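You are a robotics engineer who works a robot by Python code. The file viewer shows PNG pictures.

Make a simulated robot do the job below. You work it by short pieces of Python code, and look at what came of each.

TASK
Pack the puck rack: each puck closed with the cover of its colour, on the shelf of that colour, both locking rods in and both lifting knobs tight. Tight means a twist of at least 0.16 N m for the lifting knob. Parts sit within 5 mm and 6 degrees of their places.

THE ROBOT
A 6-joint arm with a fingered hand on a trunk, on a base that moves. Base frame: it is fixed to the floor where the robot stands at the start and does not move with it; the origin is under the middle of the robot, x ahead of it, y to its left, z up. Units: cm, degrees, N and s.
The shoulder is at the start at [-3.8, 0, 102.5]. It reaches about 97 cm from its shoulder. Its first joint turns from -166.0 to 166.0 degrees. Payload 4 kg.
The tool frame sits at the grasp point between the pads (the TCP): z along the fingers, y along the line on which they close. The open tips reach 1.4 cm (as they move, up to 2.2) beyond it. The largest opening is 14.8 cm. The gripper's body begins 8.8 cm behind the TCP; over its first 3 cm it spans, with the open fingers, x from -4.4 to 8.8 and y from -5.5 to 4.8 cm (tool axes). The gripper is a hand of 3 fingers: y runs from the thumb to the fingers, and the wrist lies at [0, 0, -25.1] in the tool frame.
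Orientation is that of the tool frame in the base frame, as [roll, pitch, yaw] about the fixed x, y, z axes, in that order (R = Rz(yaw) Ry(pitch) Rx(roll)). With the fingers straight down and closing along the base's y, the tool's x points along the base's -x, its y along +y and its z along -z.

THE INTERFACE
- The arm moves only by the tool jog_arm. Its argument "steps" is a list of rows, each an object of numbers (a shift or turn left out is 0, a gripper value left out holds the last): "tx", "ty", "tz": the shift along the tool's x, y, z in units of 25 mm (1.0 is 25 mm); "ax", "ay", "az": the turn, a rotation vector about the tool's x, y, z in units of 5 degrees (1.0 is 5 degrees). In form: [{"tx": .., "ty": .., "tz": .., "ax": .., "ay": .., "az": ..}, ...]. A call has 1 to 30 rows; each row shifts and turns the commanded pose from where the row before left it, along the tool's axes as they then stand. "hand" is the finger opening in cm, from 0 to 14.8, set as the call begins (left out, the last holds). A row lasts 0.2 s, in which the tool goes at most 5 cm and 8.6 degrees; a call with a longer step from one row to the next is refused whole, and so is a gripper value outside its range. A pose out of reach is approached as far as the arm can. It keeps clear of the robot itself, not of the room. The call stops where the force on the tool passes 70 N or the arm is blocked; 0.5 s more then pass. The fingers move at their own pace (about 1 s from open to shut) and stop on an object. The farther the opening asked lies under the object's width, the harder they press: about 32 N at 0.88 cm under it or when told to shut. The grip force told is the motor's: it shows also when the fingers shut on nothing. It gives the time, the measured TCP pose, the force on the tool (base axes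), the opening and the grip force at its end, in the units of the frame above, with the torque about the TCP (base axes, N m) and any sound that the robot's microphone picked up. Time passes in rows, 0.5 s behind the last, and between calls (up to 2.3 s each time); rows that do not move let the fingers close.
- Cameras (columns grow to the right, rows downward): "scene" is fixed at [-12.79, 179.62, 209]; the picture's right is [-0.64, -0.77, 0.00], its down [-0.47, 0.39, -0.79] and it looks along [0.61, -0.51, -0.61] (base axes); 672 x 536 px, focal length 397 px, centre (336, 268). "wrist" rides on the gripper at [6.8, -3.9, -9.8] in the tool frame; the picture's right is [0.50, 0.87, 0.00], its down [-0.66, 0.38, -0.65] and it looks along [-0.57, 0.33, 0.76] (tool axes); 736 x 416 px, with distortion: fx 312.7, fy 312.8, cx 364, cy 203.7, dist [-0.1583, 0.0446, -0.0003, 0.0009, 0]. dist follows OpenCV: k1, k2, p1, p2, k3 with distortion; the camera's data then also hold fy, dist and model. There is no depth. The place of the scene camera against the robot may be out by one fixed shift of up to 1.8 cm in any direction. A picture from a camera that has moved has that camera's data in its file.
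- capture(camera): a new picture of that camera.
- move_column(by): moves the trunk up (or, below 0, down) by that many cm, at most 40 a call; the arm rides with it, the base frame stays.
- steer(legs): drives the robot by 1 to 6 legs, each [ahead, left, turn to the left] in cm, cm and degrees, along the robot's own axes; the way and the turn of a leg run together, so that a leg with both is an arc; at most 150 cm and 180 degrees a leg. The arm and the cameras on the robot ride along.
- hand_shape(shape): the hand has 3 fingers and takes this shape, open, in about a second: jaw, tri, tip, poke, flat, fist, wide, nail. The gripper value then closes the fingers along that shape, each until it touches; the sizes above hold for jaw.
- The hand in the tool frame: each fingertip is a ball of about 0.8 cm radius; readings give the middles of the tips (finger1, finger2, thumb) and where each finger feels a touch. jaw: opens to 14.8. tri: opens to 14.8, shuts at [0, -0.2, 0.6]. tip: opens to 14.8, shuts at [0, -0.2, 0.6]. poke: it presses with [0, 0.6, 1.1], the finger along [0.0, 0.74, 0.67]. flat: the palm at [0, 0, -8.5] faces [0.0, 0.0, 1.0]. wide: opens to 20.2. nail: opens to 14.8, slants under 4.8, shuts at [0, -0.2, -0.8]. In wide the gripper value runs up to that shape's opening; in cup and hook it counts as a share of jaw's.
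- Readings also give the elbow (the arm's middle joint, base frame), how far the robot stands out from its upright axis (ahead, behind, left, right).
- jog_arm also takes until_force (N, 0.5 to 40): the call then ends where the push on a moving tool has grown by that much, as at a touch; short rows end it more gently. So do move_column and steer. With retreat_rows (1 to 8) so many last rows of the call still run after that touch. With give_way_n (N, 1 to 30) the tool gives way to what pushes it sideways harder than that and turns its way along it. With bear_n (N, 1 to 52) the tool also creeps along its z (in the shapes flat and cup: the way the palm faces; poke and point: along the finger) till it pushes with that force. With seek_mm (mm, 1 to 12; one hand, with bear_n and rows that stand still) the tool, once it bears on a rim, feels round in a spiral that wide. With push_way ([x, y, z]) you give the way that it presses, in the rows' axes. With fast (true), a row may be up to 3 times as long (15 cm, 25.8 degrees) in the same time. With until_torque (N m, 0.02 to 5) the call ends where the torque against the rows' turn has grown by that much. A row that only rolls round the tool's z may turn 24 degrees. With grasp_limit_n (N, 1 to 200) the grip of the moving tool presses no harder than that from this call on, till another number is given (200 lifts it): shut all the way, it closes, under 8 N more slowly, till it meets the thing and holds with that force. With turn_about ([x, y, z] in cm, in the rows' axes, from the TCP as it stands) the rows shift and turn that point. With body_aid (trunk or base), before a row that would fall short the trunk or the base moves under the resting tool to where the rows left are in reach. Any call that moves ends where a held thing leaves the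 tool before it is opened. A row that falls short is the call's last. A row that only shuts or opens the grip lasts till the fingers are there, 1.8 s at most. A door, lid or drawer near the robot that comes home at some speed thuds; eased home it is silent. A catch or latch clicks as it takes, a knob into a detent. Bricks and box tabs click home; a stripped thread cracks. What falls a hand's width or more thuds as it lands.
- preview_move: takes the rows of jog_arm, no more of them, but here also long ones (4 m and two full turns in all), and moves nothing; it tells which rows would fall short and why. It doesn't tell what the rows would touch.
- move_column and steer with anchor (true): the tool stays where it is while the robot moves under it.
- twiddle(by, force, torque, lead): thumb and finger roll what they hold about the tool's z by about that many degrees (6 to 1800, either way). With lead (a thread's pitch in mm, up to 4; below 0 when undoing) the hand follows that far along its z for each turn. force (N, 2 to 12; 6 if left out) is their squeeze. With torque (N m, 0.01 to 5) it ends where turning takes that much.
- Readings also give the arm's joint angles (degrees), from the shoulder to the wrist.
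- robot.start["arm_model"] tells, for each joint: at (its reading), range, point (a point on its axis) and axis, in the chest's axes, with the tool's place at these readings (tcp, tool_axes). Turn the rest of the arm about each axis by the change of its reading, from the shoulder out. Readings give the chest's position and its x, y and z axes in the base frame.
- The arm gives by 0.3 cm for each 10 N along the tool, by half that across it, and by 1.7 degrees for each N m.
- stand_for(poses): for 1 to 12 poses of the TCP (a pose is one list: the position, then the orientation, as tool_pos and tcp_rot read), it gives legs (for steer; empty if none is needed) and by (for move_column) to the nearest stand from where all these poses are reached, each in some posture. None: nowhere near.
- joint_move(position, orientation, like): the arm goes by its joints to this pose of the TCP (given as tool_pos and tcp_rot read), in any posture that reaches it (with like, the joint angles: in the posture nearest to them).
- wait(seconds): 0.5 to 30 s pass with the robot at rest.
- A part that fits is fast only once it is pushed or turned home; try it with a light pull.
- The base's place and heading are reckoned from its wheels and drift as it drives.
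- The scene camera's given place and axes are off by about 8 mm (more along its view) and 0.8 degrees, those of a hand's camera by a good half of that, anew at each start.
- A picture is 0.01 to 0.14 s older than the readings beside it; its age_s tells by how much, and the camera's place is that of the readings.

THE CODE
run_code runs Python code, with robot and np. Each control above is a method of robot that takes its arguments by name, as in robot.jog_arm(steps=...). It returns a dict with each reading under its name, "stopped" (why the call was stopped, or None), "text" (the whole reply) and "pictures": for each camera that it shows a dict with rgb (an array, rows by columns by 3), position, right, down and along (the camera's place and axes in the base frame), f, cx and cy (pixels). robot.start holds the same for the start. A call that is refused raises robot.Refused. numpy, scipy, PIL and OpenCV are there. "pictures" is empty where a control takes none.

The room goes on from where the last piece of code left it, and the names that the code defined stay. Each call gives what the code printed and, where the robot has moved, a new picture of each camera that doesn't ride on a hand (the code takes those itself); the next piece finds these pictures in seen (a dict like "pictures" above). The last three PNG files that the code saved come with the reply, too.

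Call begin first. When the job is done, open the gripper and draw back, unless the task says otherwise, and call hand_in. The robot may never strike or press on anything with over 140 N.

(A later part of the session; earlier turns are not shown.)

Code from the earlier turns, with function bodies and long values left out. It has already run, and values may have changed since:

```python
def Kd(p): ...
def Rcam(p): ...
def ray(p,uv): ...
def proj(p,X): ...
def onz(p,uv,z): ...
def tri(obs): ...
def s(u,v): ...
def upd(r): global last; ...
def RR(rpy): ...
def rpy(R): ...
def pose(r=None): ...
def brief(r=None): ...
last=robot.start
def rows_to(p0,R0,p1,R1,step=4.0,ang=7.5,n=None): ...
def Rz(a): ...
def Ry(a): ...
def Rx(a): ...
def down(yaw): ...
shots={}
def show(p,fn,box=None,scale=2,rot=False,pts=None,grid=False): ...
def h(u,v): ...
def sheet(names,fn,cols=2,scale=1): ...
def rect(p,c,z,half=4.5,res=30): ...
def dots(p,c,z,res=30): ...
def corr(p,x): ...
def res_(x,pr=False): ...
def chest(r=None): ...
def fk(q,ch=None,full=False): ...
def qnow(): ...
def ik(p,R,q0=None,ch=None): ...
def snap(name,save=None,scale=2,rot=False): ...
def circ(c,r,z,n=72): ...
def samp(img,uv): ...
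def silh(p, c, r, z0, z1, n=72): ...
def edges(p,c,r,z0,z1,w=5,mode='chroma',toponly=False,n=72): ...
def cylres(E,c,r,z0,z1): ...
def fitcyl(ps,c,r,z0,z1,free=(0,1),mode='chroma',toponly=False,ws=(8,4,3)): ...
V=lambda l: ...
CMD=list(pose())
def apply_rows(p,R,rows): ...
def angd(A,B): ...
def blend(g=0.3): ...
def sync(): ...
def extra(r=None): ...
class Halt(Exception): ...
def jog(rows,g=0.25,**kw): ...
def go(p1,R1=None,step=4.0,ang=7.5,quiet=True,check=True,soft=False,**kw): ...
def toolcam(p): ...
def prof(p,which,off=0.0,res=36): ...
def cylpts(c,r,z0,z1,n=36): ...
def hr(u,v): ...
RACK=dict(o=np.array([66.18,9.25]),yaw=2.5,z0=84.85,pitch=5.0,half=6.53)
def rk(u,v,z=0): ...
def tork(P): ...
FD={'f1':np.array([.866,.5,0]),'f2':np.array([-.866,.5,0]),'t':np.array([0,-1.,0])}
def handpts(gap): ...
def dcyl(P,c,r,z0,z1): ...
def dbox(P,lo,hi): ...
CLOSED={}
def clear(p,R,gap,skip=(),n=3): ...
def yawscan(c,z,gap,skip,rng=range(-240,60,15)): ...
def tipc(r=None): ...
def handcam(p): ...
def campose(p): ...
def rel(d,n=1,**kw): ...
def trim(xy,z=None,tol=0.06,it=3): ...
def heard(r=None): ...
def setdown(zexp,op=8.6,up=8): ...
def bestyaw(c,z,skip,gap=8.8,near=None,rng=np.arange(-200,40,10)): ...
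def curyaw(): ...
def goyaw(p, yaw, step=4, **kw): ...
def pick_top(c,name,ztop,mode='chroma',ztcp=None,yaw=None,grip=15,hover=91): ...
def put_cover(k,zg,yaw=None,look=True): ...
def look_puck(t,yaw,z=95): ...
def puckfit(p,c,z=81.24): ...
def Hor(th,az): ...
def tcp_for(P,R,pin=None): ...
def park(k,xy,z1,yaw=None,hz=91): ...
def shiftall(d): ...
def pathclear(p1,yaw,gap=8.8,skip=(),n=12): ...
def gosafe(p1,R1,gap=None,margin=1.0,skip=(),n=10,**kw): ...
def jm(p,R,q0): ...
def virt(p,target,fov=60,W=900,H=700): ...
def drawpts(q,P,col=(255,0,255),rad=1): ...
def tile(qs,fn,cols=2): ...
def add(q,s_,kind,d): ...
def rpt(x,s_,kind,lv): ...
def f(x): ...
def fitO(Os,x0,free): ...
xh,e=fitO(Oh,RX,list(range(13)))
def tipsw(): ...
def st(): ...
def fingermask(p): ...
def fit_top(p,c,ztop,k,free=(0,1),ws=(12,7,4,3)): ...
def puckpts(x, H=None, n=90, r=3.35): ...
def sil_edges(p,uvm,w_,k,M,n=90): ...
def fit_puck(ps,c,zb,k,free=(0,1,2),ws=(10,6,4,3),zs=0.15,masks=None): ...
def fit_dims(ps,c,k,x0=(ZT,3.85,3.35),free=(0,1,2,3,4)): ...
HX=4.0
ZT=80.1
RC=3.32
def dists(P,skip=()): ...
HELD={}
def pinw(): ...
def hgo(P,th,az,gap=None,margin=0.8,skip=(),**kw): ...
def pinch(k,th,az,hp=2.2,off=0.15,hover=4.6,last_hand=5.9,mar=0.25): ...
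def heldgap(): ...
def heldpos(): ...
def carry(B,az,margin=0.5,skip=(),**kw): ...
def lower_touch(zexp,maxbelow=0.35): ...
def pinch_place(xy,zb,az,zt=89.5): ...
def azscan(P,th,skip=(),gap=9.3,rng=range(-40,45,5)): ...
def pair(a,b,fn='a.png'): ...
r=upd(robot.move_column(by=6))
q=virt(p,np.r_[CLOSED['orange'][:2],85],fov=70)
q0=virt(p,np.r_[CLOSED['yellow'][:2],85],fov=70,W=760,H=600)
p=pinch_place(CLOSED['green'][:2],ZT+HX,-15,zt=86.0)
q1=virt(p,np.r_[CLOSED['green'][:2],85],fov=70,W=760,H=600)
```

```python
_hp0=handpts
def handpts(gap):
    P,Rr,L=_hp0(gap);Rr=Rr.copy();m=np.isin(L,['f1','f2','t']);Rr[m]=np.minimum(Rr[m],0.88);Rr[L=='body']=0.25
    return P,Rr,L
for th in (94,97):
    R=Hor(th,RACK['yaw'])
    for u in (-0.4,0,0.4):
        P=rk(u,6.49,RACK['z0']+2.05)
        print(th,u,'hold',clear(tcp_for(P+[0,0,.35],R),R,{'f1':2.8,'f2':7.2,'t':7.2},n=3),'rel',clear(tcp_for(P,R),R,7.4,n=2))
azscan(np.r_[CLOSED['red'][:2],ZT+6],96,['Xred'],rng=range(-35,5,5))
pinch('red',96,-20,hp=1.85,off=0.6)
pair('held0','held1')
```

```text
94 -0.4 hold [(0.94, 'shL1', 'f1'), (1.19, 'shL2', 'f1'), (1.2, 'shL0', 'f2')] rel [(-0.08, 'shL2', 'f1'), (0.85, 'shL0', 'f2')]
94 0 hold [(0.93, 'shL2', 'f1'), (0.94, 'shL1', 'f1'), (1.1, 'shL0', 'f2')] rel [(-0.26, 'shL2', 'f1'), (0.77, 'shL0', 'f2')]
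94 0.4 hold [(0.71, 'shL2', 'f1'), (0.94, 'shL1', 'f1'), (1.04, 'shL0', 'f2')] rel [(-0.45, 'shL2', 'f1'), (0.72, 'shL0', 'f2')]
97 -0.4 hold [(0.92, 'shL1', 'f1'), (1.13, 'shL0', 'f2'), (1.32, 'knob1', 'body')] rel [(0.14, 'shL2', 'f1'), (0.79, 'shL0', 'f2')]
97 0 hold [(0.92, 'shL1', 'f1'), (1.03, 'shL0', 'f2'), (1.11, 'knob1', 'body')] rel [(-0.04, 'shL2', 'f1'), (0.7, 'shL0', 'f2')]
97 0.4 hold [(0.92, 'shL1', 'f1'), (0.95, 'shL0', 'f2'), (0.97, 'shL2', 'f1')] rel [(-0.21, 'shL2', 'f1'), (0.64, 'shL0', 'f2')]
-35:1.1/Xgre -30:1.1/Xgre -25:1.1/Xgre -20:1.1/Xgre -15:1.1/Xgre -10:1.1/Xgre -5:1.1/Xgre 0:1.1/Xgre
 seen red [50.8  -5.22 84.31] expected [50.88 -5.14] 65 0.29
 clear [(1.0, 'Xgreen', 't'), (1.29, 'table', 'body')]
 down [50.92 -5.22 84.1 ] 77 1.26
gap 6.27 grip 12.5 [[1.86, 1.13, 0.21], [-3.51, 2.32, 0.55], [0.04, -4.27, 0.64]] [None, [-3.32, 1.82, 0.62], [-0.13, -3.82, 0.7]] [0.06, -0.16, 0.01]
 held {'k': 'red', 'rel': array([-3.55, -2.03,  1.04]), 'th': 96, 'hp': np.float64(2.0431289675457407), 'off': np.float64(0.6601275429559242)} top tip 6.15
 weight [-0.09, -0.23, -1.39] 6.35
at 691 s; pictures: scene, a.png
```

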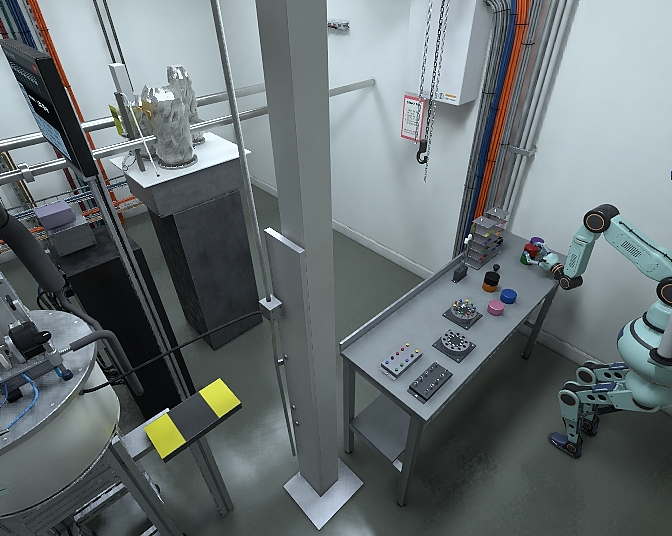

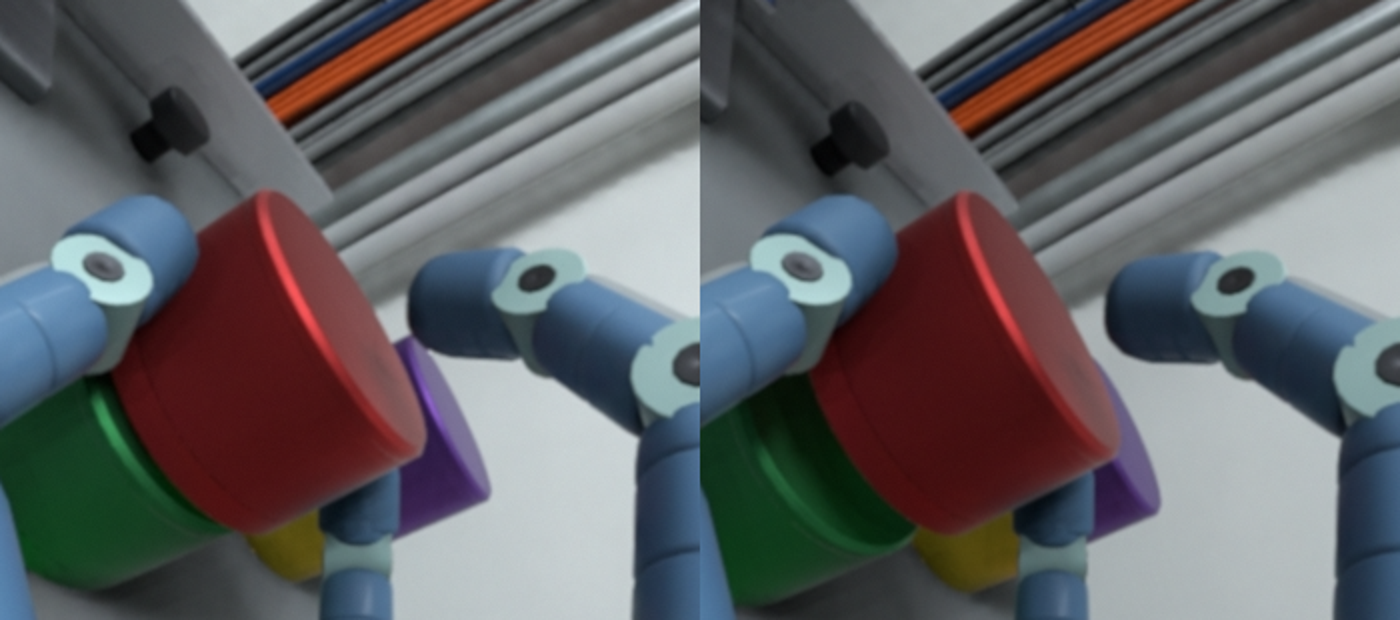

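```python
RX=xh.copy()
def rackpts(s2,lvs):
    out=[]
    for lv in lvs:
        a,b,c_,d=[rpt(RX,s2,k_,lv) for k_ in('FL','FR','BL','BR')]
        out+= [a+(b-a)*t for t in np.linspace(0,1,9)]+[a+(c_-a)*t for t in np.linspace(0,1,7)]+[rpt(RX,s2,'hole',lv)]
    return np.array(out)
def inspect(nm,s2,lv,k,fn='a.png',B=None):
    p=snap(nm);B=heldpos() if B is None else B
    x,n,e=fit_puck([p],B[:2],B[2],k,free=(0,1,2,3,4),zs=0.3,ws=(7,4,3))
    print(' expected',tork(B)[0],'fit',tork(x[:3])[0],'tilt',x[3:],n,e)
    q=virt(p,rk(-1,s2*6.49,RACK['z0']+5*lv+3),fov=75,W=1100,H=900);drawpts(q,puckpts(x,n=30),(0,255,0));drawpts(q,rackpts(s2,range(lv,min(lv+3,5))));tile([q],fn,1)
    return x
s2,lv=1,0
zs=RACK['z0']+5*lv
gosafe(CMD[0]+[0,0,1.2],CMD[1].copy(),gap=heldgap(),margin=0.2)
carry(rk(-13,4,87),0,step=2.5)
carry(rk(-9,s2*6.49,86.3),RACK['yaw'],step=2)
carry(rk(-5.3,s2*6.49,zs+0.4),RACK['yaw'],step=1,until_force=3)
x=inspect('i0',s2,lv,'red');st()
```

```text
expected [-5.38  6.44 85.31] fit [-5.36  6.43 85.44] tilt [0.32 4.36] 63 0.26
gap 6.38 grip 13.7 [[1.77, 0.97, 0.09], [-3.69, 2.19, 0.59], [0.04, -4.27, 0.64]] [None, [-3.49, 1.67, 0.7], [-0.25, -3.9, 0.7]] None
at 697 s; pictures: scene, a.png
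```

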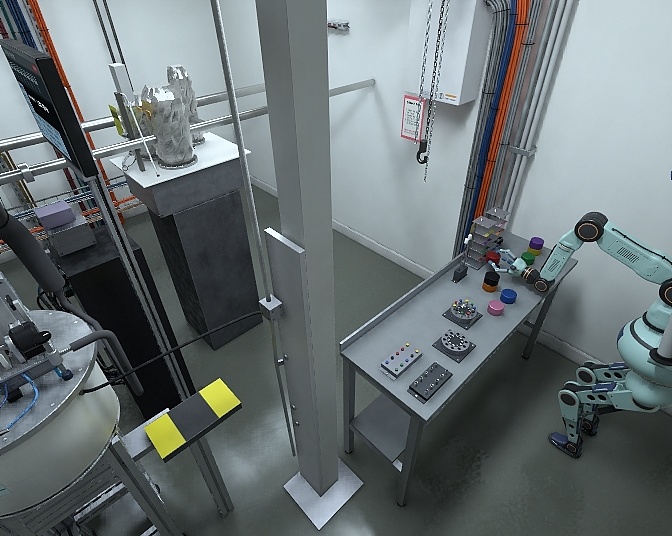

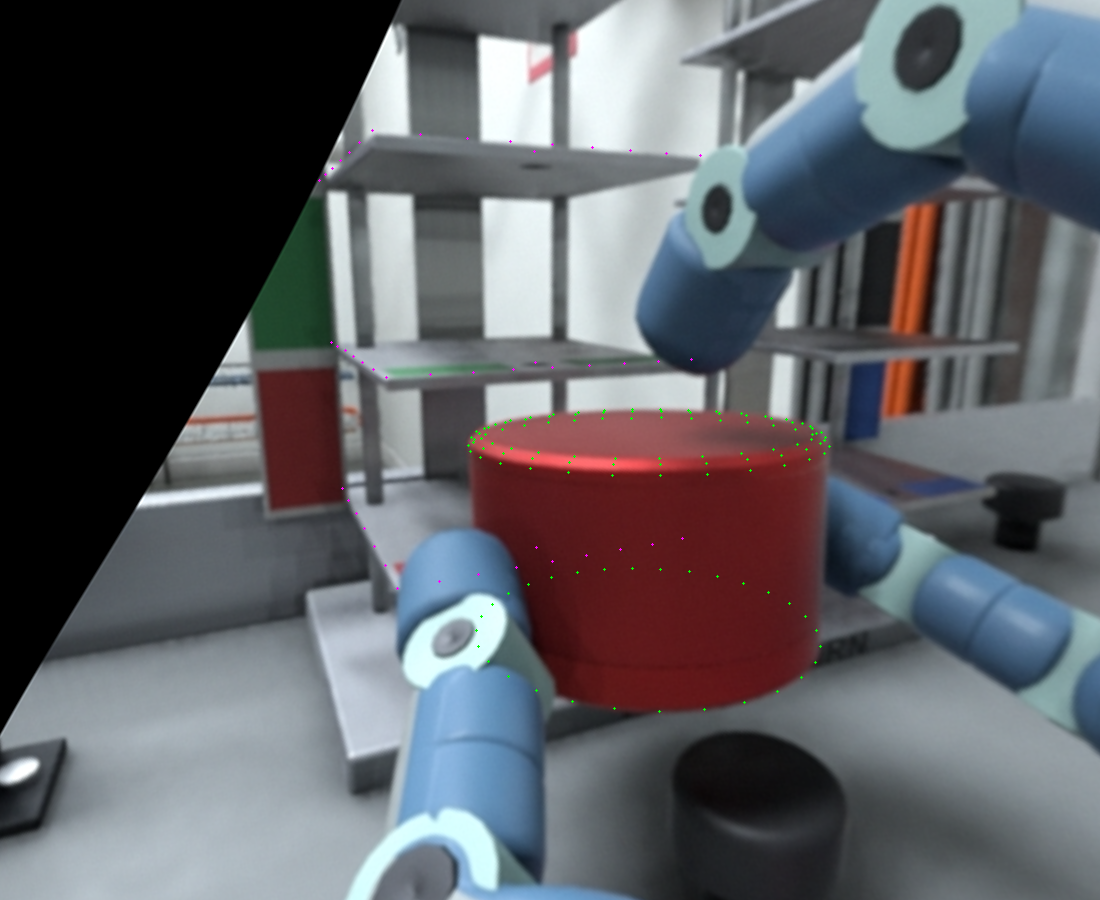

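```python
def infit(nm,k):
    p=shots[nm];t_,R_=p['tcp'];B=t_+R_@HELD['rel']
    x,n,e=fit_puck([p],B[:2],B[2],k,free=(0,1,2,3,4),zs=0.3,ws=(7,4,3))
    fw=R_[:,2].copy();fw[2]=0;fw/=np.linalg.norm(fw);lat=np.cross([0,0,1],fw);tl=np.r_[x[3:],0]
    return dict(dfw=round((x[:3]-B)@fw,2),dlat=round((x[:3]-B)@lat,2),dz=round(x[2]-B[2],2),pitch=round(tl@lat,1),roll=round(tl@fw,1),n=n,e=e)
for nm in('held0','held1','i0'): print(nm,infit(nm,'red'))
upd(robot.wait(seconds=3));snap('i1');print(infit('i1','red'))
pair('held0','i1')
```

```text
held0 {'dfw': np.float64(-0.14), 'dlat': np.float64(0.02), 'dz': np.float64(0.22), 'pitch': np.float64(-0.4), 'roll': np.float64(-1.8), 'n': 62, 'e': 0.59}
held1 {'dfw': np.float64(0.14), 'dlat': np.float64(0.0), 'dz': np.float64(0.21), 'pitch': np.float64(2.2), 'roll': np.float64(-0.1), 'n': 62, 'e': 0.24}
i0 {'dfw': np.float64(0.02), 'dlat': np.float64(-0.01), 'dz': np.float64(0.13), 'pitch': np.float64(4.3), 'roll': np.float64(0.5), 'n': 63, 'e': 0.26}
{'dfw': np.float64(0.06), 'dlat': np.float64(-0.03), 'dz': np.float64(0.12), 'pitch': np.float64(4.2), 'roll': np.float64(0.4), 'n': 63, 'e': 0.24}
at 700 s; pictures: scene, a.png
```

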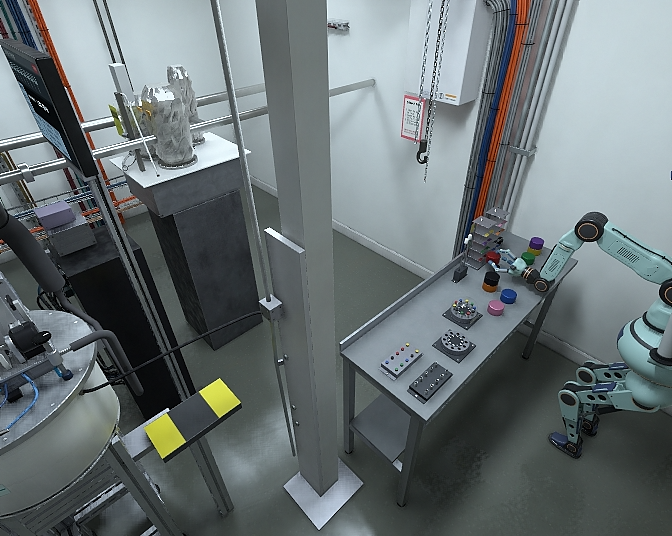

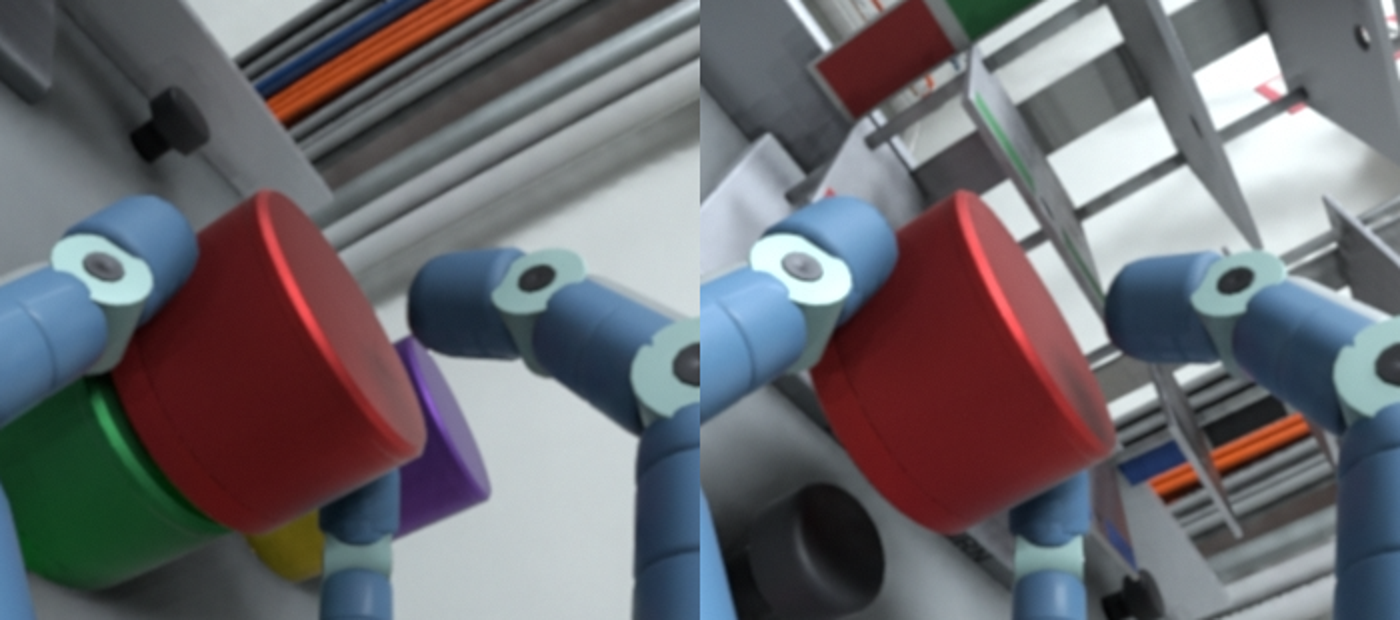

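```python
HELD['rel']=HELD['rel']+pose()[1].T@[0,0,0.12]
HELD['th']=98
def trimheld(B,tol=0.07,it=2):
    for i in range(it):
        d=np.array(B)-heldpos()
        if np.linalg.norm(d)<tol: break
        rel(d*0.85,g=0)
U=rk(1,0)-rk(0,0)
carry(rk(-5.0,s2*6.49,zs+0.42),RACK['yaw'],step=0.5,until_force=3);trimheld(rk(-5.0,s2*6.49,zs+0.42))
print(tork(heldpos()))
for i in range(5):
    r=rel(U*1.06,n=3,until_force=2.5,g=0);print(tork(heldpos())[0],r['wrist_force'],r.get('touch'),r['stopped'])
    if r['stopped']: break
x=inspect('i1',s2,lv,'red');st()
```

```text
[[-4.97  6.52 85.51]]
[-4.11  6.54 85.47] [0.2, 0.0, -1.0] [None, [-3.5, 1.81, 0.72], [-0.36, -3.87, 0.66]] None
[-3.09  6.46 85.55] [0.5, -0.2, -0.5] [None, [-3.54, 1.85, 0.64], [-0.3, -3.89, 0.77]] None
[-1.73  6.44 85.52] [0.1, 0.6, -1.1] [None, [-3.58, 1.91, 0.69], [-0.31, -3.9, 0.67]] None
[-0.77  6.52 85.5 ] [0.3, 0.3, -1.2] [None, [-3.53, 1.7, 0.72], [-0.29, -3.91, 0.68]] None
[ 0.2   6.45 85.29] [0.4, 0.0, -1.5] [None, [-3.47, 1.82, 0.7], [-0.34, -3.93, 0.74]] None
 expected [ 0.2   6.45 85.29] fit [ 0.37  6.48 85.42] tilt [0.71 1.61] 61 0.29
gap 6.33 grip 14.2 [[1.77, 0.97, 0.09], [-3.69, 2.19, 0.59], [0.04, -4.27, 0.64]] [None, [-3.47, 1.82, 0.7], [-0.34, -3.93, 0.74]] None
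at 707 s; pictures: scene, a.png
```

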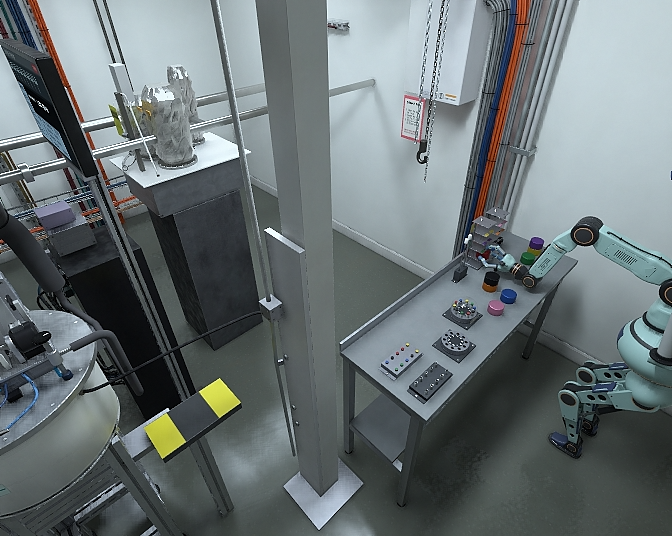

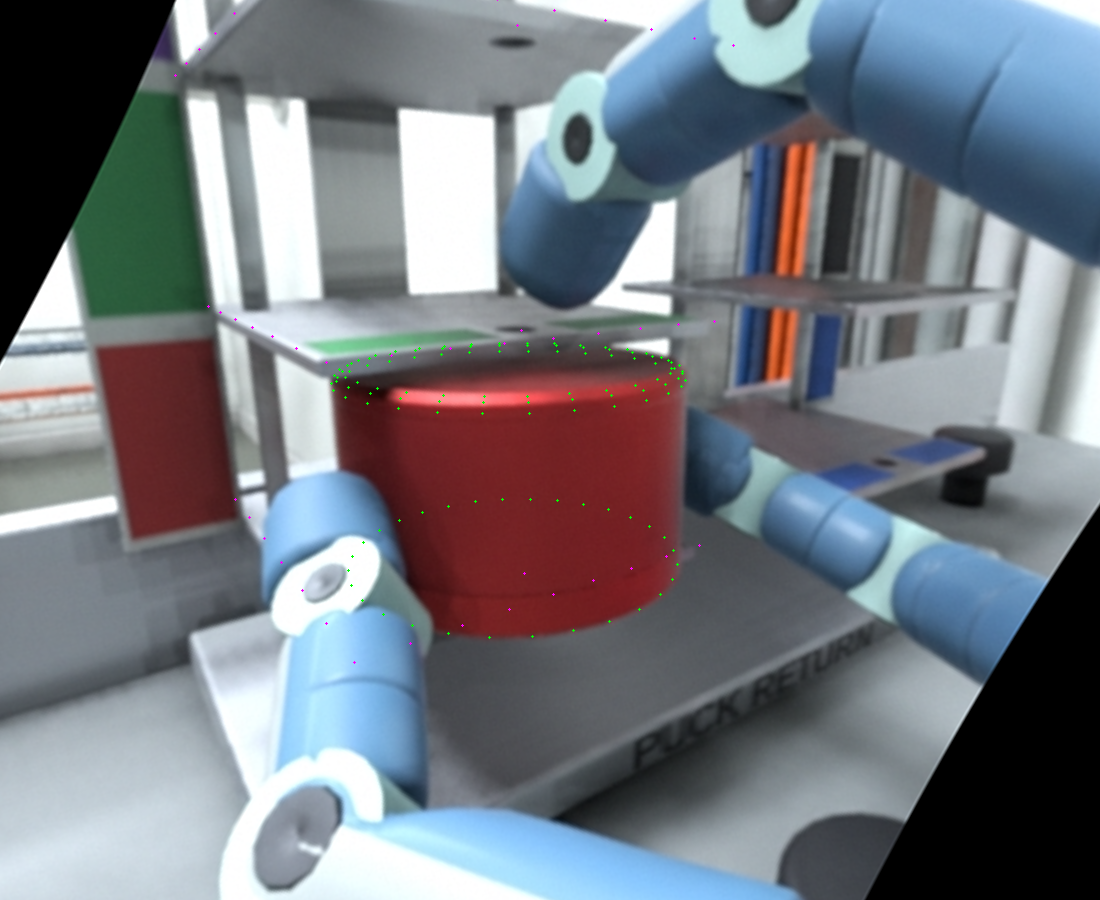

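```python
lower_touch(zs)
for hh in (6.5,6.9,7.3):
    jog([{}]*5,hand=hh,g=0);print(hh,end=' ');st();print(tork(tipsw()))
x=inspect('i2',s2,lv,'red')
```

```text
touch at [65.84 15.65 85.1 ] [0.0, 0.28, 0.0] []
6.5 gap 6.61 grip 0.0 [[1.89, 0.98, 0.05], [-3.83, 2.4, 0.57], [-0.02, -4.44, 0.67]] [None, [-3.49, 1.85, 0.89], [-0.32, -3.93, 0.74]] [-0.24, 0.39, 0.79]
[[-1.53  6.63 91.01]
 [-0.44  2.55 86.87]
 [-0.32 10.38 86.79]]
6.9 gap 6.91 grip 0.1 [[2.03, 1.13, 0.2], [-3.92, 2.37, 0.66], [0.01, -4.67, 0.56]] [None, [-3.59, 1.62, 0.73], [-0.36, -4.0, 0.68]] [0.14, -0.02, 1.0]
[[-1.39  6.54 91.21]
 [-0.31  2.5  86.77]
 [-0.4  10.56 86.66]]
7.3 gap 7.23 grip 0.0 [[3.53, 2.06, 0.49], [-3.92, 2.37, 0.66], [-0.02, -4.42, 0.63]] [None, [-3.59, 1.74, 0.83], [-0.26, -3.89, 0.69]] [-0.32, -0.2, -0.12]
[[-1.33  6.49 92.98]
 [-0.32  2.51 86.75]
 [-0.35 10.34 86.74]]
 expected [ 0.3   6.5  85.07] fit [ 0.25  6.52 85.22] tilt [-0.75  1.04] 64 0.25
at 715 s; pictures: scene, a.png
```

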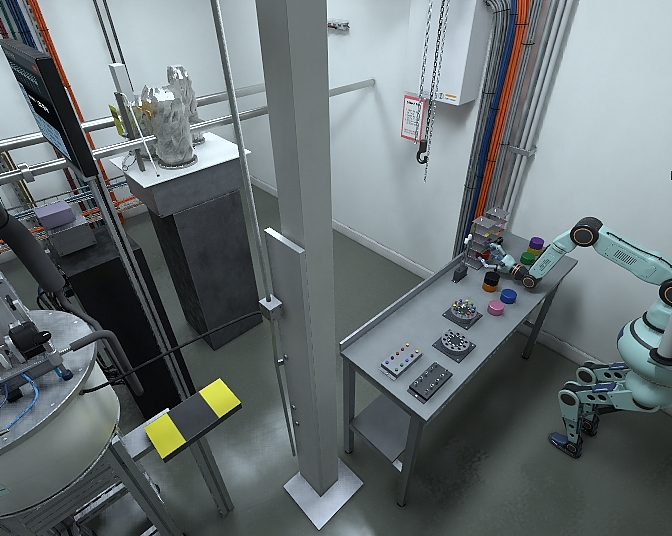

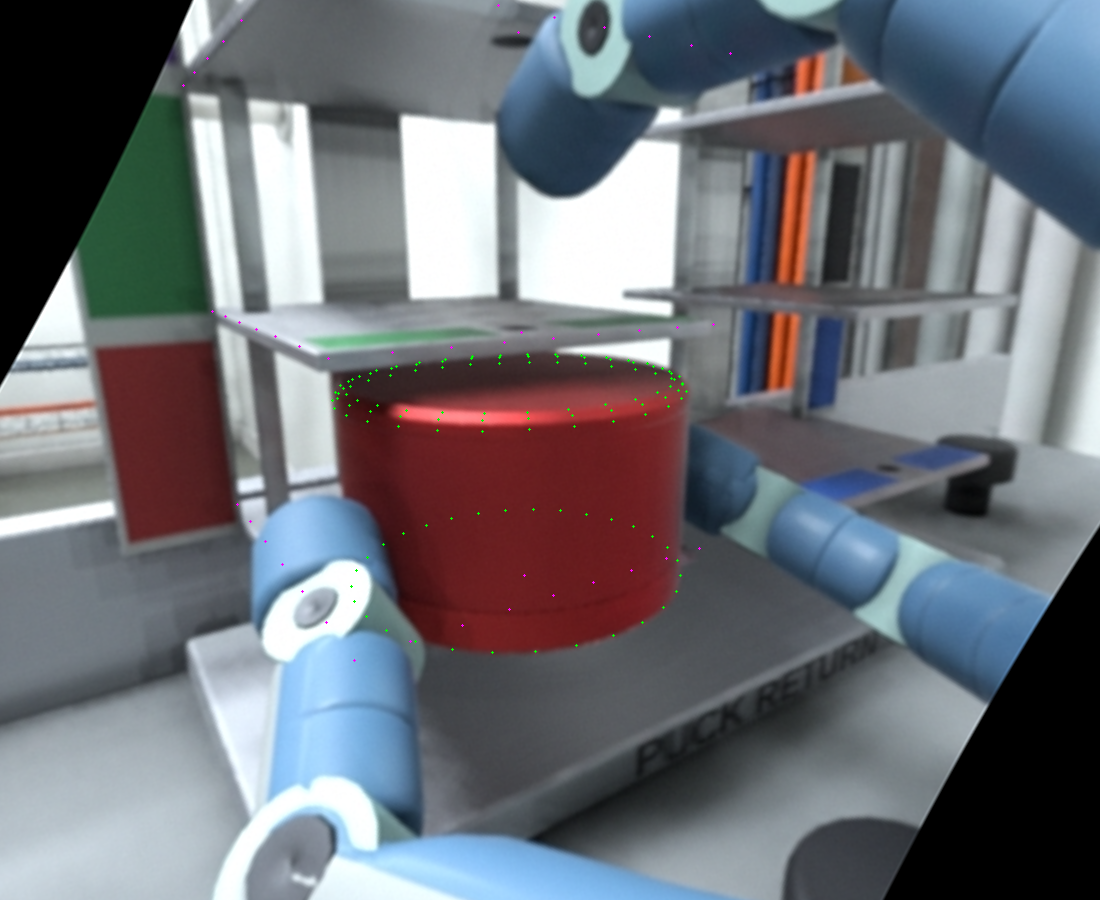

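```python
jog([{}]*5,hand=7.8,g=0);st();print(tork(tipsw()))
B=heldpos();B[2]=zs
rel(-U*1.5,n=4,until_force=3,g=0);st()
rel(-U*3.0,n=3,until_force=3);HELD.clear()
x=inspect('i3',s2,lv,'red',B=B)
for g_ in (4,5):
    r_=g_/2+.8
    for th in (90,96):
        R=Hor(th,RACK['yaw']);pin=-r_/2*FD['f1']+[0,0,.6];du=np.sqrt((RC+0.6)**2-(r_*.866)**2)
        for hp in (1.6,2.0):
            print(g_,th,hp,round(du,2),clear(tcp_for(rk(4.1-du,6.49,zs+hp),R,pin),R,g_,n=2),clear(tcp_for(rk(0.2-du,6.49,zs+hp),R,pin),R,g_,n=1))
```

```text
gap 7.73 grip 0.0 [[4.1, 2.34, 0.68], [-4.07, 2.31, 0.63], [0.01, -4.64, 0.67]] None [-0.18, -0.16, 0.01]
[[-1.23  6.54 93.64]
 [-0.32  2.49 86.6 ]
 [-0.3  10.55 86.68]]
gap 7.73 grip 0.1 [[4.1, 2.34, 0.68], [-4.07, 2.31, 0.63], [0.01, -4.64, 0.67]] None None
 expected [ 0.31  6.51 85.05] fit [ 0.5   6.3  85.12] tilt [-0.43 -0.74] 75 0.26
4 90 1.6 3.08 [(-0.1, 'shL0', 'f2'), (-0.05, 'shL1', 'f1')] [(1.19, 'shL1', 'f1')]
4 90 2.0 3.08 [(0.29, 'shL0', 'f2'), (0.35, 'shL1', 'f1')] [(1.38, 'shL1', 'f1')]
4 96 1.6 3.08 [(-0.45, 'knob1', 'body'), (-0.35, 'shL0', 'f2')] [(0.72, 'table', 'body')]
4 96 2.0 3.08 [(-0.05, 'knob1', 'body'), (0.04, 'shL0', 'f2')] [(1.12, 'table', 'body')]
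5 90 1.6 2.68 [(-0.04, 'shL0', 'f2'), (0.58, 'shL2', 'f1')] [(1.3, 'shL1', 'f1')]
5 90 2.0 2.68 [(0.2, 'shL2', 'f1'), (0.35, 'shL0', 'f2')] [(1.6, 'shL1', 'f1')]
5 96 1.6 2.68 [(-0.26, 'shL0', 'f2'), (-0.21, 'knob1', 'body')] [(0.97, 'table', 'body')]
5 96 2.0 2.68 [(0.07, 'shL0', 'f2'), (0.19, 'knob1', 'body')] [(1.37, 'table', 'body')]
at 720 s; pictures: scene, a.png
```

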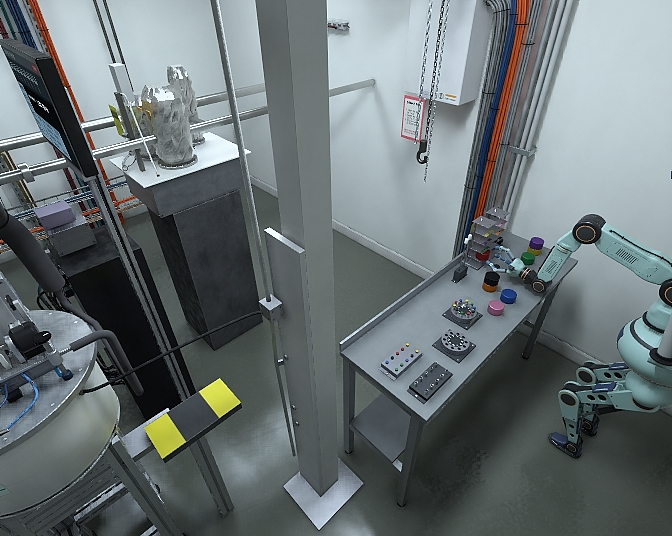

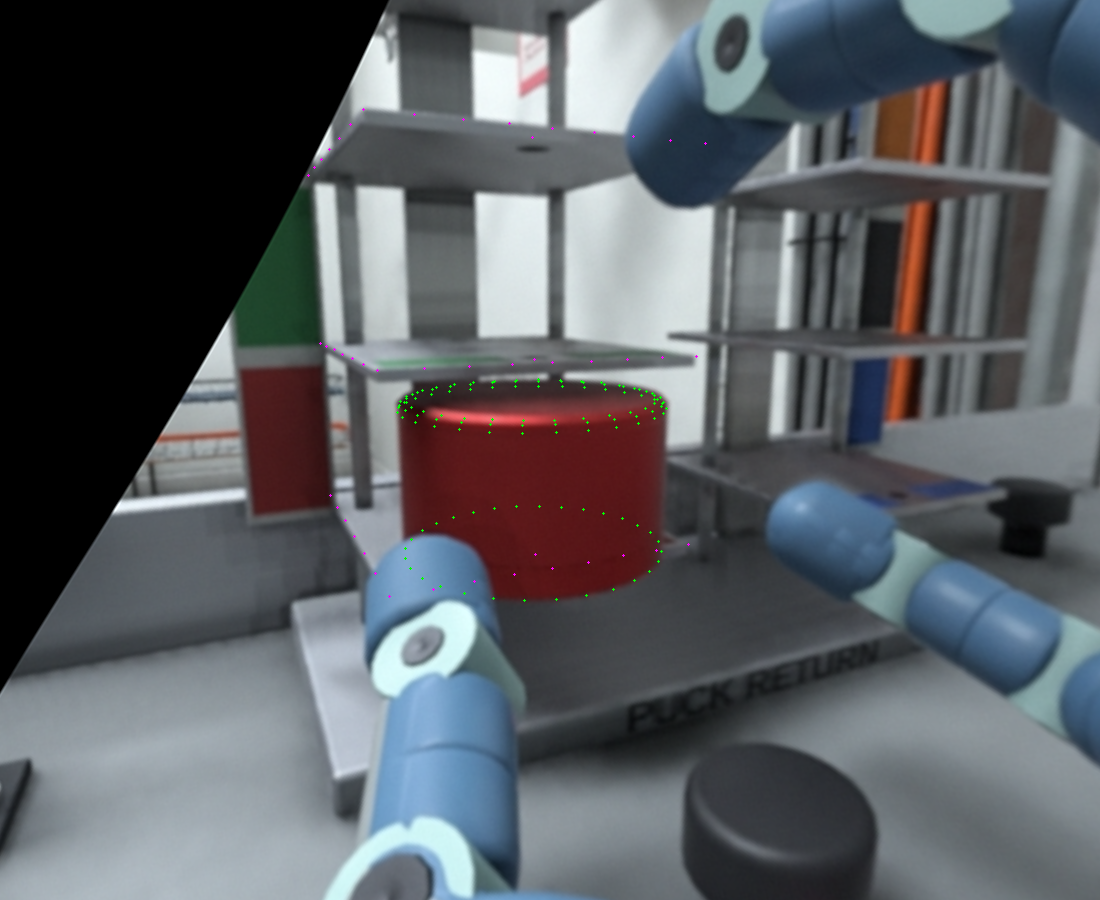

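```python
res=[]
for g_ in (3,3.5,4,4.5):
    r_=g_/2+.8
    for th in (86,88,90,92,94):
        R=Hor(th,RACK['yaw']);pin=-r_/2*FD['f1']+[0,0,.6];du=np.sqrt((RC+0.6)**2-(r_*.866)**2)
        for hp in (2.0,2.2,2.4,2.6,2.8,3.0):
            res.append((clear(tcp_for(rk(4.3-du,6.49,zs+hp),R,pin),R,g_,n=1)[0],g_,th,hp))
res.sort(reverse=True);print(res[:6])
def push(k,s2,lv,u_now,g_=3.5,th=90,hp=2.6):
    zs=RACK['z0']+5*lv;r_=g_/2+.8;R=Hor(th,RACK['yaw']);pin=-r_/2*FD['f1']+[0,0,.6];du=np.sqrt((RC+0.6)**2-(r_*.866)**2)
    CLOSED[k]=rk(u_now,s2*6.49,zs)
    gosafe(tcp_for(rk(u_now-du-2.2,s2*6.49,zs+hp),R,pin),R,step=1.5,margin=0.3)
    jog([{}]*7,hand=g_,grasp_limit_n=200);st()
    for i in range(2):
        d=rk(u_now-du-2.0,s2*6.49,zs+hp)-pinw()
        if np.linalg.norm(d)>0.08: rel(d*0.85,g=0)
    print(' tips',tork(tipsw()))
    del CLOSED[k]
    u0=tork(pinw())[0][0]
    r=rel(U*(3.2-du-u0),n=int((3.2-du-u0)/0.4)+1,until_force=3.5,g=0);print(' ',tork(pinw())[0]+[du,0,0],r['wrist_force'],r.get('touch'),r['stopped'])
    if not r['stopped']:
        for i in range(10):
            t_=CMD[1].T@(U*0.2)/2.5
            r=jog([dict(tx=float(t_[0]),ty=float(t_[1]),tz=float(t_[2])),{},{},{}],g=0)
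            print(' ',tork(pinw())[0]+[du,0,0],r['mean force'],r.get('touch'),heard())
            if r['mean force'][0]<-2.2: break
    uc=tork(pinw())[0][0]+du
    rel(-U*1.5,n=3,g=0);rel(-U*4.0,n=3,until_force=4);jog([{}]*5,hand=9.3)
    return uc
uc=push('red',s2,lv,0.4)
x=inspect('i4',s2,lv,'red',B=rk(4.1,s2*6.49,zs))
```

```text
[((0.7, 'shL2', 'f1'), 3.5, 94, 2.8), ((0.6, 'shL1', 'f1'), 3, 92, 3.0), ((0.59, 'shL1', 'f1'), 3, 94, 3.0), ((0.57, 'shL1', 'f1'), 3.5, 94, 2.6), ((0.57, 'shL1', 'f1'), 3.5, 92, 2.6), ((0.57, 'shL1', 'f1'), 3.5, 90, 2.6)]
gap 3.34 grip 0.1 [[2.07, 1.2, 0.66], [-2.19, 1.16, 0.59], [0.02, -2.53, 0.56]] None [0.02, -0.12, -0.15]
 tips [[-4.8   6.53 91.42]
 [-4.85  4.43 87.71]
 [-4.9   8.73 87.78]]
  [ 3.38  6.56 87.81] [-0.1, 0.4, 0.0] [None, [-2.29, 0.87, 1.4], None] None
  [ 3.41  6.59 87.8 ] [-0.07, -0.18, 0.33] None []
  [ 3.54  6.49 87.76] [-0.31, -0.26, 0.2] None []
  [ 3.7   6.39 87.81] [-1.07, 0.15, 0.23] [None, [-2.32, 0.79, 1.45], None] []
  [ 3.83  6.54 87.76] [-4.39, 0.23, 0.22] [None, [-2.33, 0.81, 1.52], [-0.48, -2.73, 1.46]] []
 expected [ 4.1   6.49 85.05] fit [ 4.51  6.6  85.01] tilt [0.04 3.24] 90 0.42
at 735 s; pictures: scene, a.png
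```

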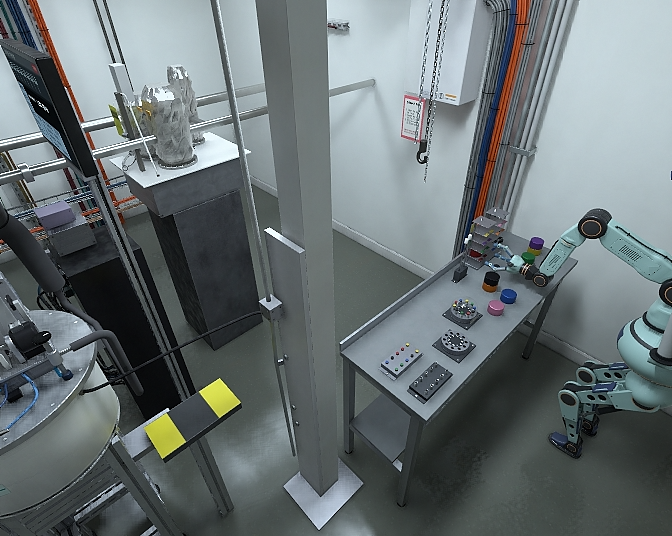

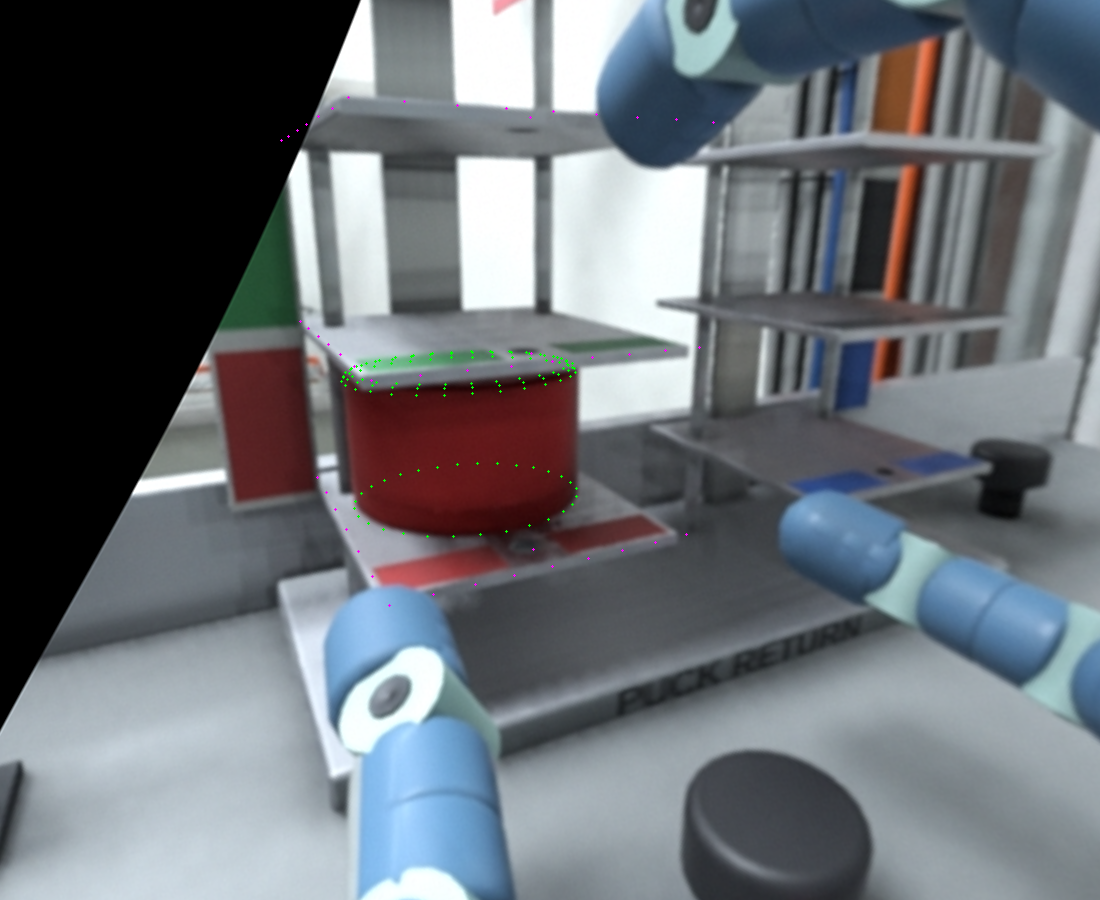

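```python
CLOSED['red']=rk(4.1,6.49,85.05)
hgo((50,14,93),86,5)
azscan(np.r_[CLOSED['blue'][:2],ZT+2.2],82,['Xblue'],rng=range(-10,40,5))
pinch('blue',82,15)
gosafe(CMD[0]+[0,0,5],CMD[1].copy(),gap=heldgap(),margin=0.2,step=2.5)
carry((44,16,86.3),10,step=3)
p=pinch_place(CLOSED['green'][:2],ZT+HX,-15,zt=86.0)
pinch('blue',97,-20,hp=1.85,off=0.5)
print(infit('held1','blue'))
pair('held0','held1')
```

```text
-10:1.6/Xpin -5:2.0/Xpin 0:2.3/Xpin 5:2.4/Xpin 10:2.5/Xpin 15:2.6/Xpin 20:2.8/Xpin 25:3.0/Xpin 30:3.3/Xpin 35:3.6/Xpin
 seen blue [42.06 29.69 80.1 ] expected [41.95 29.87] 65 0.43
 clear [(0.61, 'table', 'f2'), (2.75, 'Xpink', 't')]
 down [42.08 29.68 80.1 ] 76 0.73
gap 6.27 grip 12.5 [[1.77, 0.98, 0.18], [-3.65, 2.4, 0.61], [-0.1, -4.28, 0.54]] [None, [-3.42, 1.96, 0.51], [-0.17, -3.78, 0.62]] [-0.12, -0.22, -0.16]
 held {'k': 'blue', 'rel': array([-3.94, -2.12,  1.05]), 'th': 82, 'hp': np.float64(2.4263332084479714), 'off': np.float64(0.14483212359498737)} top tip 6.56
 weight [-0.01, -0.14, -1.6] 6.32
 touch at [50.85 -5.16 84.01] [-0.29, 0.15, 1.1] []
 released []
 placed [50.85 -5.13 84.26] 70 0.24
 seen blue [50.85 -5.06 84.23] expected [50.85 -5.16] 53 0.23
 clear [(0.91, 'table', 'body'), (1.03, 'Xgreen', 't')]
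 down [51.04 -5.2  84.1 ] 75 0.83
gap 6.28 grip 13.9 [[1.78, 1.03, 0.05], [-3.57, 2.48, 0.59], [-0.03, -4.26, 0.53]] [None, [-3.42, 1.99, 0.69], [-0.21, -3.87, 0.82]] [0.1, 0.15, -0.07]
 held {'k': 'blue', 'rel': array([-3.52, -1.89,  0.68]), 'th': 97, 'hp': np.float64(1.9603830174746122), 'off': np.float64(0.361751084987028)} top tip 5.93
 weight [0.09, 0.01, -1.41] 6.3
{'dfw': np.float64(0.26), 'dlat': np.float64(0.02), 'dz': np.float64(0.16), 'pitch': np.float64(1.8), 'roll': np.float64(-1.0), 'n': 63, 'e': 0.31}
at 779 s; pictures: scene, a.png
```

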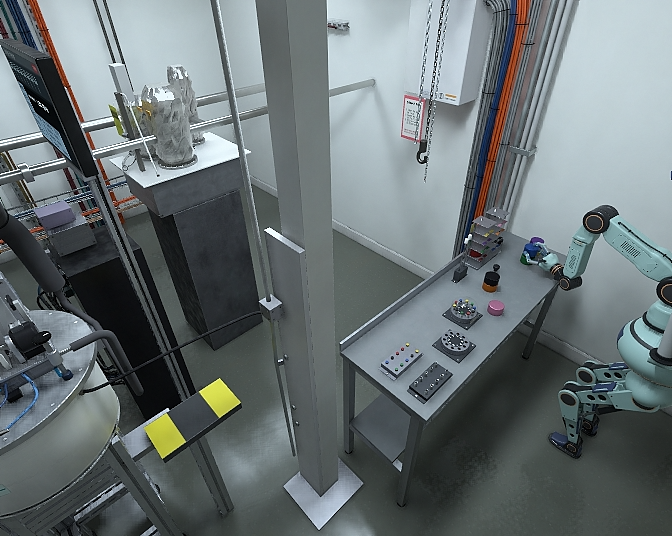

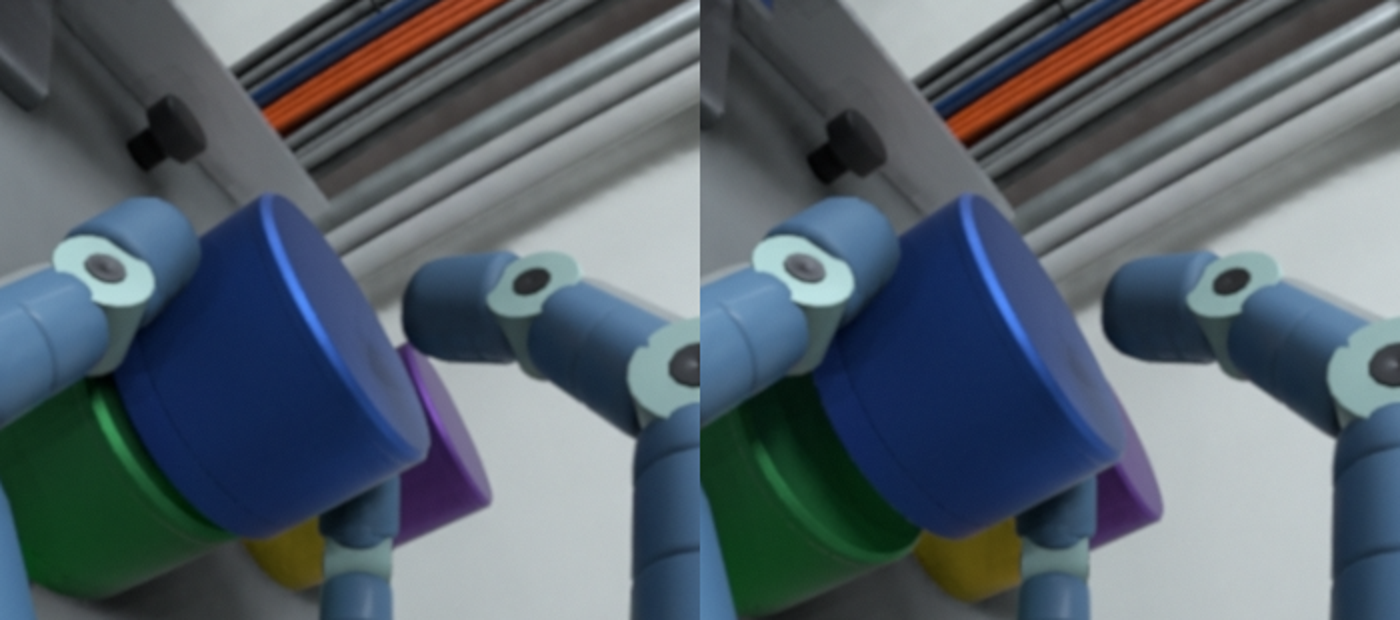

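```python
def entry(s2,lv,via=None):
    k=HELD['k'];zs=RACK['z0']+5*lv
    zt=max(zs+1.2,heldpos()[2]+1.2) if via is None else via
    gosafe(CMD[0]+[0,0,max(0,min(zt,90)-heldpos()[2])],CMD[1].copy(),gap=heldgap(),margin=0.2,step=2)
    carry(rk(-11,s2*6.49,zt),RACK['yaw'],step=2.5)
    carry(rk(-8.5,s2*6.49,zs+1.0),RACK['yaw'],step=2)
    carry(rk(-5.3,s2*6.49,zs+0.42),RACK['yaw'],step=1,until_force=3)
    upd(robot.wait(seconds=0.6));x=inspect('i0',s2,lv,k,'a.png');f=infit('i0',k);print(' ',f)
    if f['e']>0.7 or abs(f['pitch'])>6 or abs(f['roll'])>3 or abs(f['dz'])>0.4 or abs(f['dfw'])>0.7: raise Halt('puck sits oddly in the hand')
    HELD['rel']=HELD['rel']+pose()[1].T@(U*f['dfw']*0.6+[0,0,f['dz']*0.7])
    HELD['th']+=float(np.clip(f['pitch']-1,-1.5,3))
    carry(rk(-5.0,s2*6.49,zs+0.42),RACK['yaw'],step=0.5,until_force=3);trimheld(rk(-5.0,s2*6.49,zs+0.42))
def slide(s2,lv,uend=0.3,rel_gap=7.8):
    k=HELD['k'];zs=RACK['z0']+5*lv
    R=CMD[1];pe=rk(uend,s2*6.49,zs+.4)-R@HELD['rel'];print(' end clear',clear(pe,R,heldgap(),n=2),clear(pe-[0,0,.4],R,rel_gap,n=1))
    n=int(np.ceil((uend+5)/1.1))
    for i in range(n):
        b=tork(heldpos())[0];du=(uend-b[0])/(n-i);dz=np.clip(zs+0.42-b[2],-.15,.15)*0.6
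        r=rel(U*du+[0,0,dz],n=3,until_force=2.5,g=0);print(' ',tork(heldpos())[0],r['wrist_force'],r.get('touch')[0],r['stopped'])
        if r['stopped']: inspect('i1',s2,lv,k,'b.png');raise Halt('touch on the way in')
    lower_touch(zs)
    for hh in (6.6,7.2,rel_gap): jog([{}]*5,hand=hh,g=0)
    st();B=heldpos();B[2]=zs
    if last.get('touch') and any(t_ is not None for t_ in last['touch']): raise Halt('still touching')
    rel(-U*1.5,n=4,until_force=3,g=0);rel(-U*max(3.0,uend+2.5),n=3,until_force=3);HELD.clear()
    x=inspect('i3',s2,lv,k,'b.png',B=B);u=tork(x[:3])[0]
    if abs(u[0]-uend)>0.9 or abs(u[1]-s2*6.49)>0.7: raise Halt('not where left')
    return u[0]
entry(-1,0,via=87)
u=slide(-1,0)
```

```text
expected [-5.23 -6.48 85.41] fit [-4.99 -6.35 85.59] tilt [-0.66  3.14] 63 0.34
  {'dfw': np.float64(0.24), 'dlat': np.float64(0.13), 'dz': np.float64(0.18), 'pitch': np.float64(3.2), 'roll': np.float64(-0.5), 'n': 63, 'e': 0.34}
 end clear [(0.25, 'Xgreen', 'body'), (0.38, 'shR1', 'f1')] [(0.11, 'table', 'body')]
  [-3.83 -6.54 85.59] [0.0, -0.1, -1.6] None None
  [-2.86 -6.5  85.52] [-0.4, -0.1, -1.1] None None
  [-1.74 -6.54 85.44] [-0.9, 0.0, -0.5] None None
  [-0.8  -6.49 85.56] [0.5, 0.7, -1.5] None None
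  [ 0.28 -6.49 85.33] [0.4, 0.2, -1.7] None None
 touch at [66.55  2.76 85.15] [0.14, 0.34, 1.27] []
gap 7.74 grip 0.1 [[3.98, 2.28, 0.6], [-4.07, 2.27, 0.6], [0.02, -4.74, 0.69]] None [0.12, -0.11, -0.03]
 expected [ 0.45 -6.46 85.05] fit [ 0.74 -6.55 85.2 ] tilt [-0.4  -0.98] 74 0.25
at 803 s; pictures: scene, a.png, b.png
```

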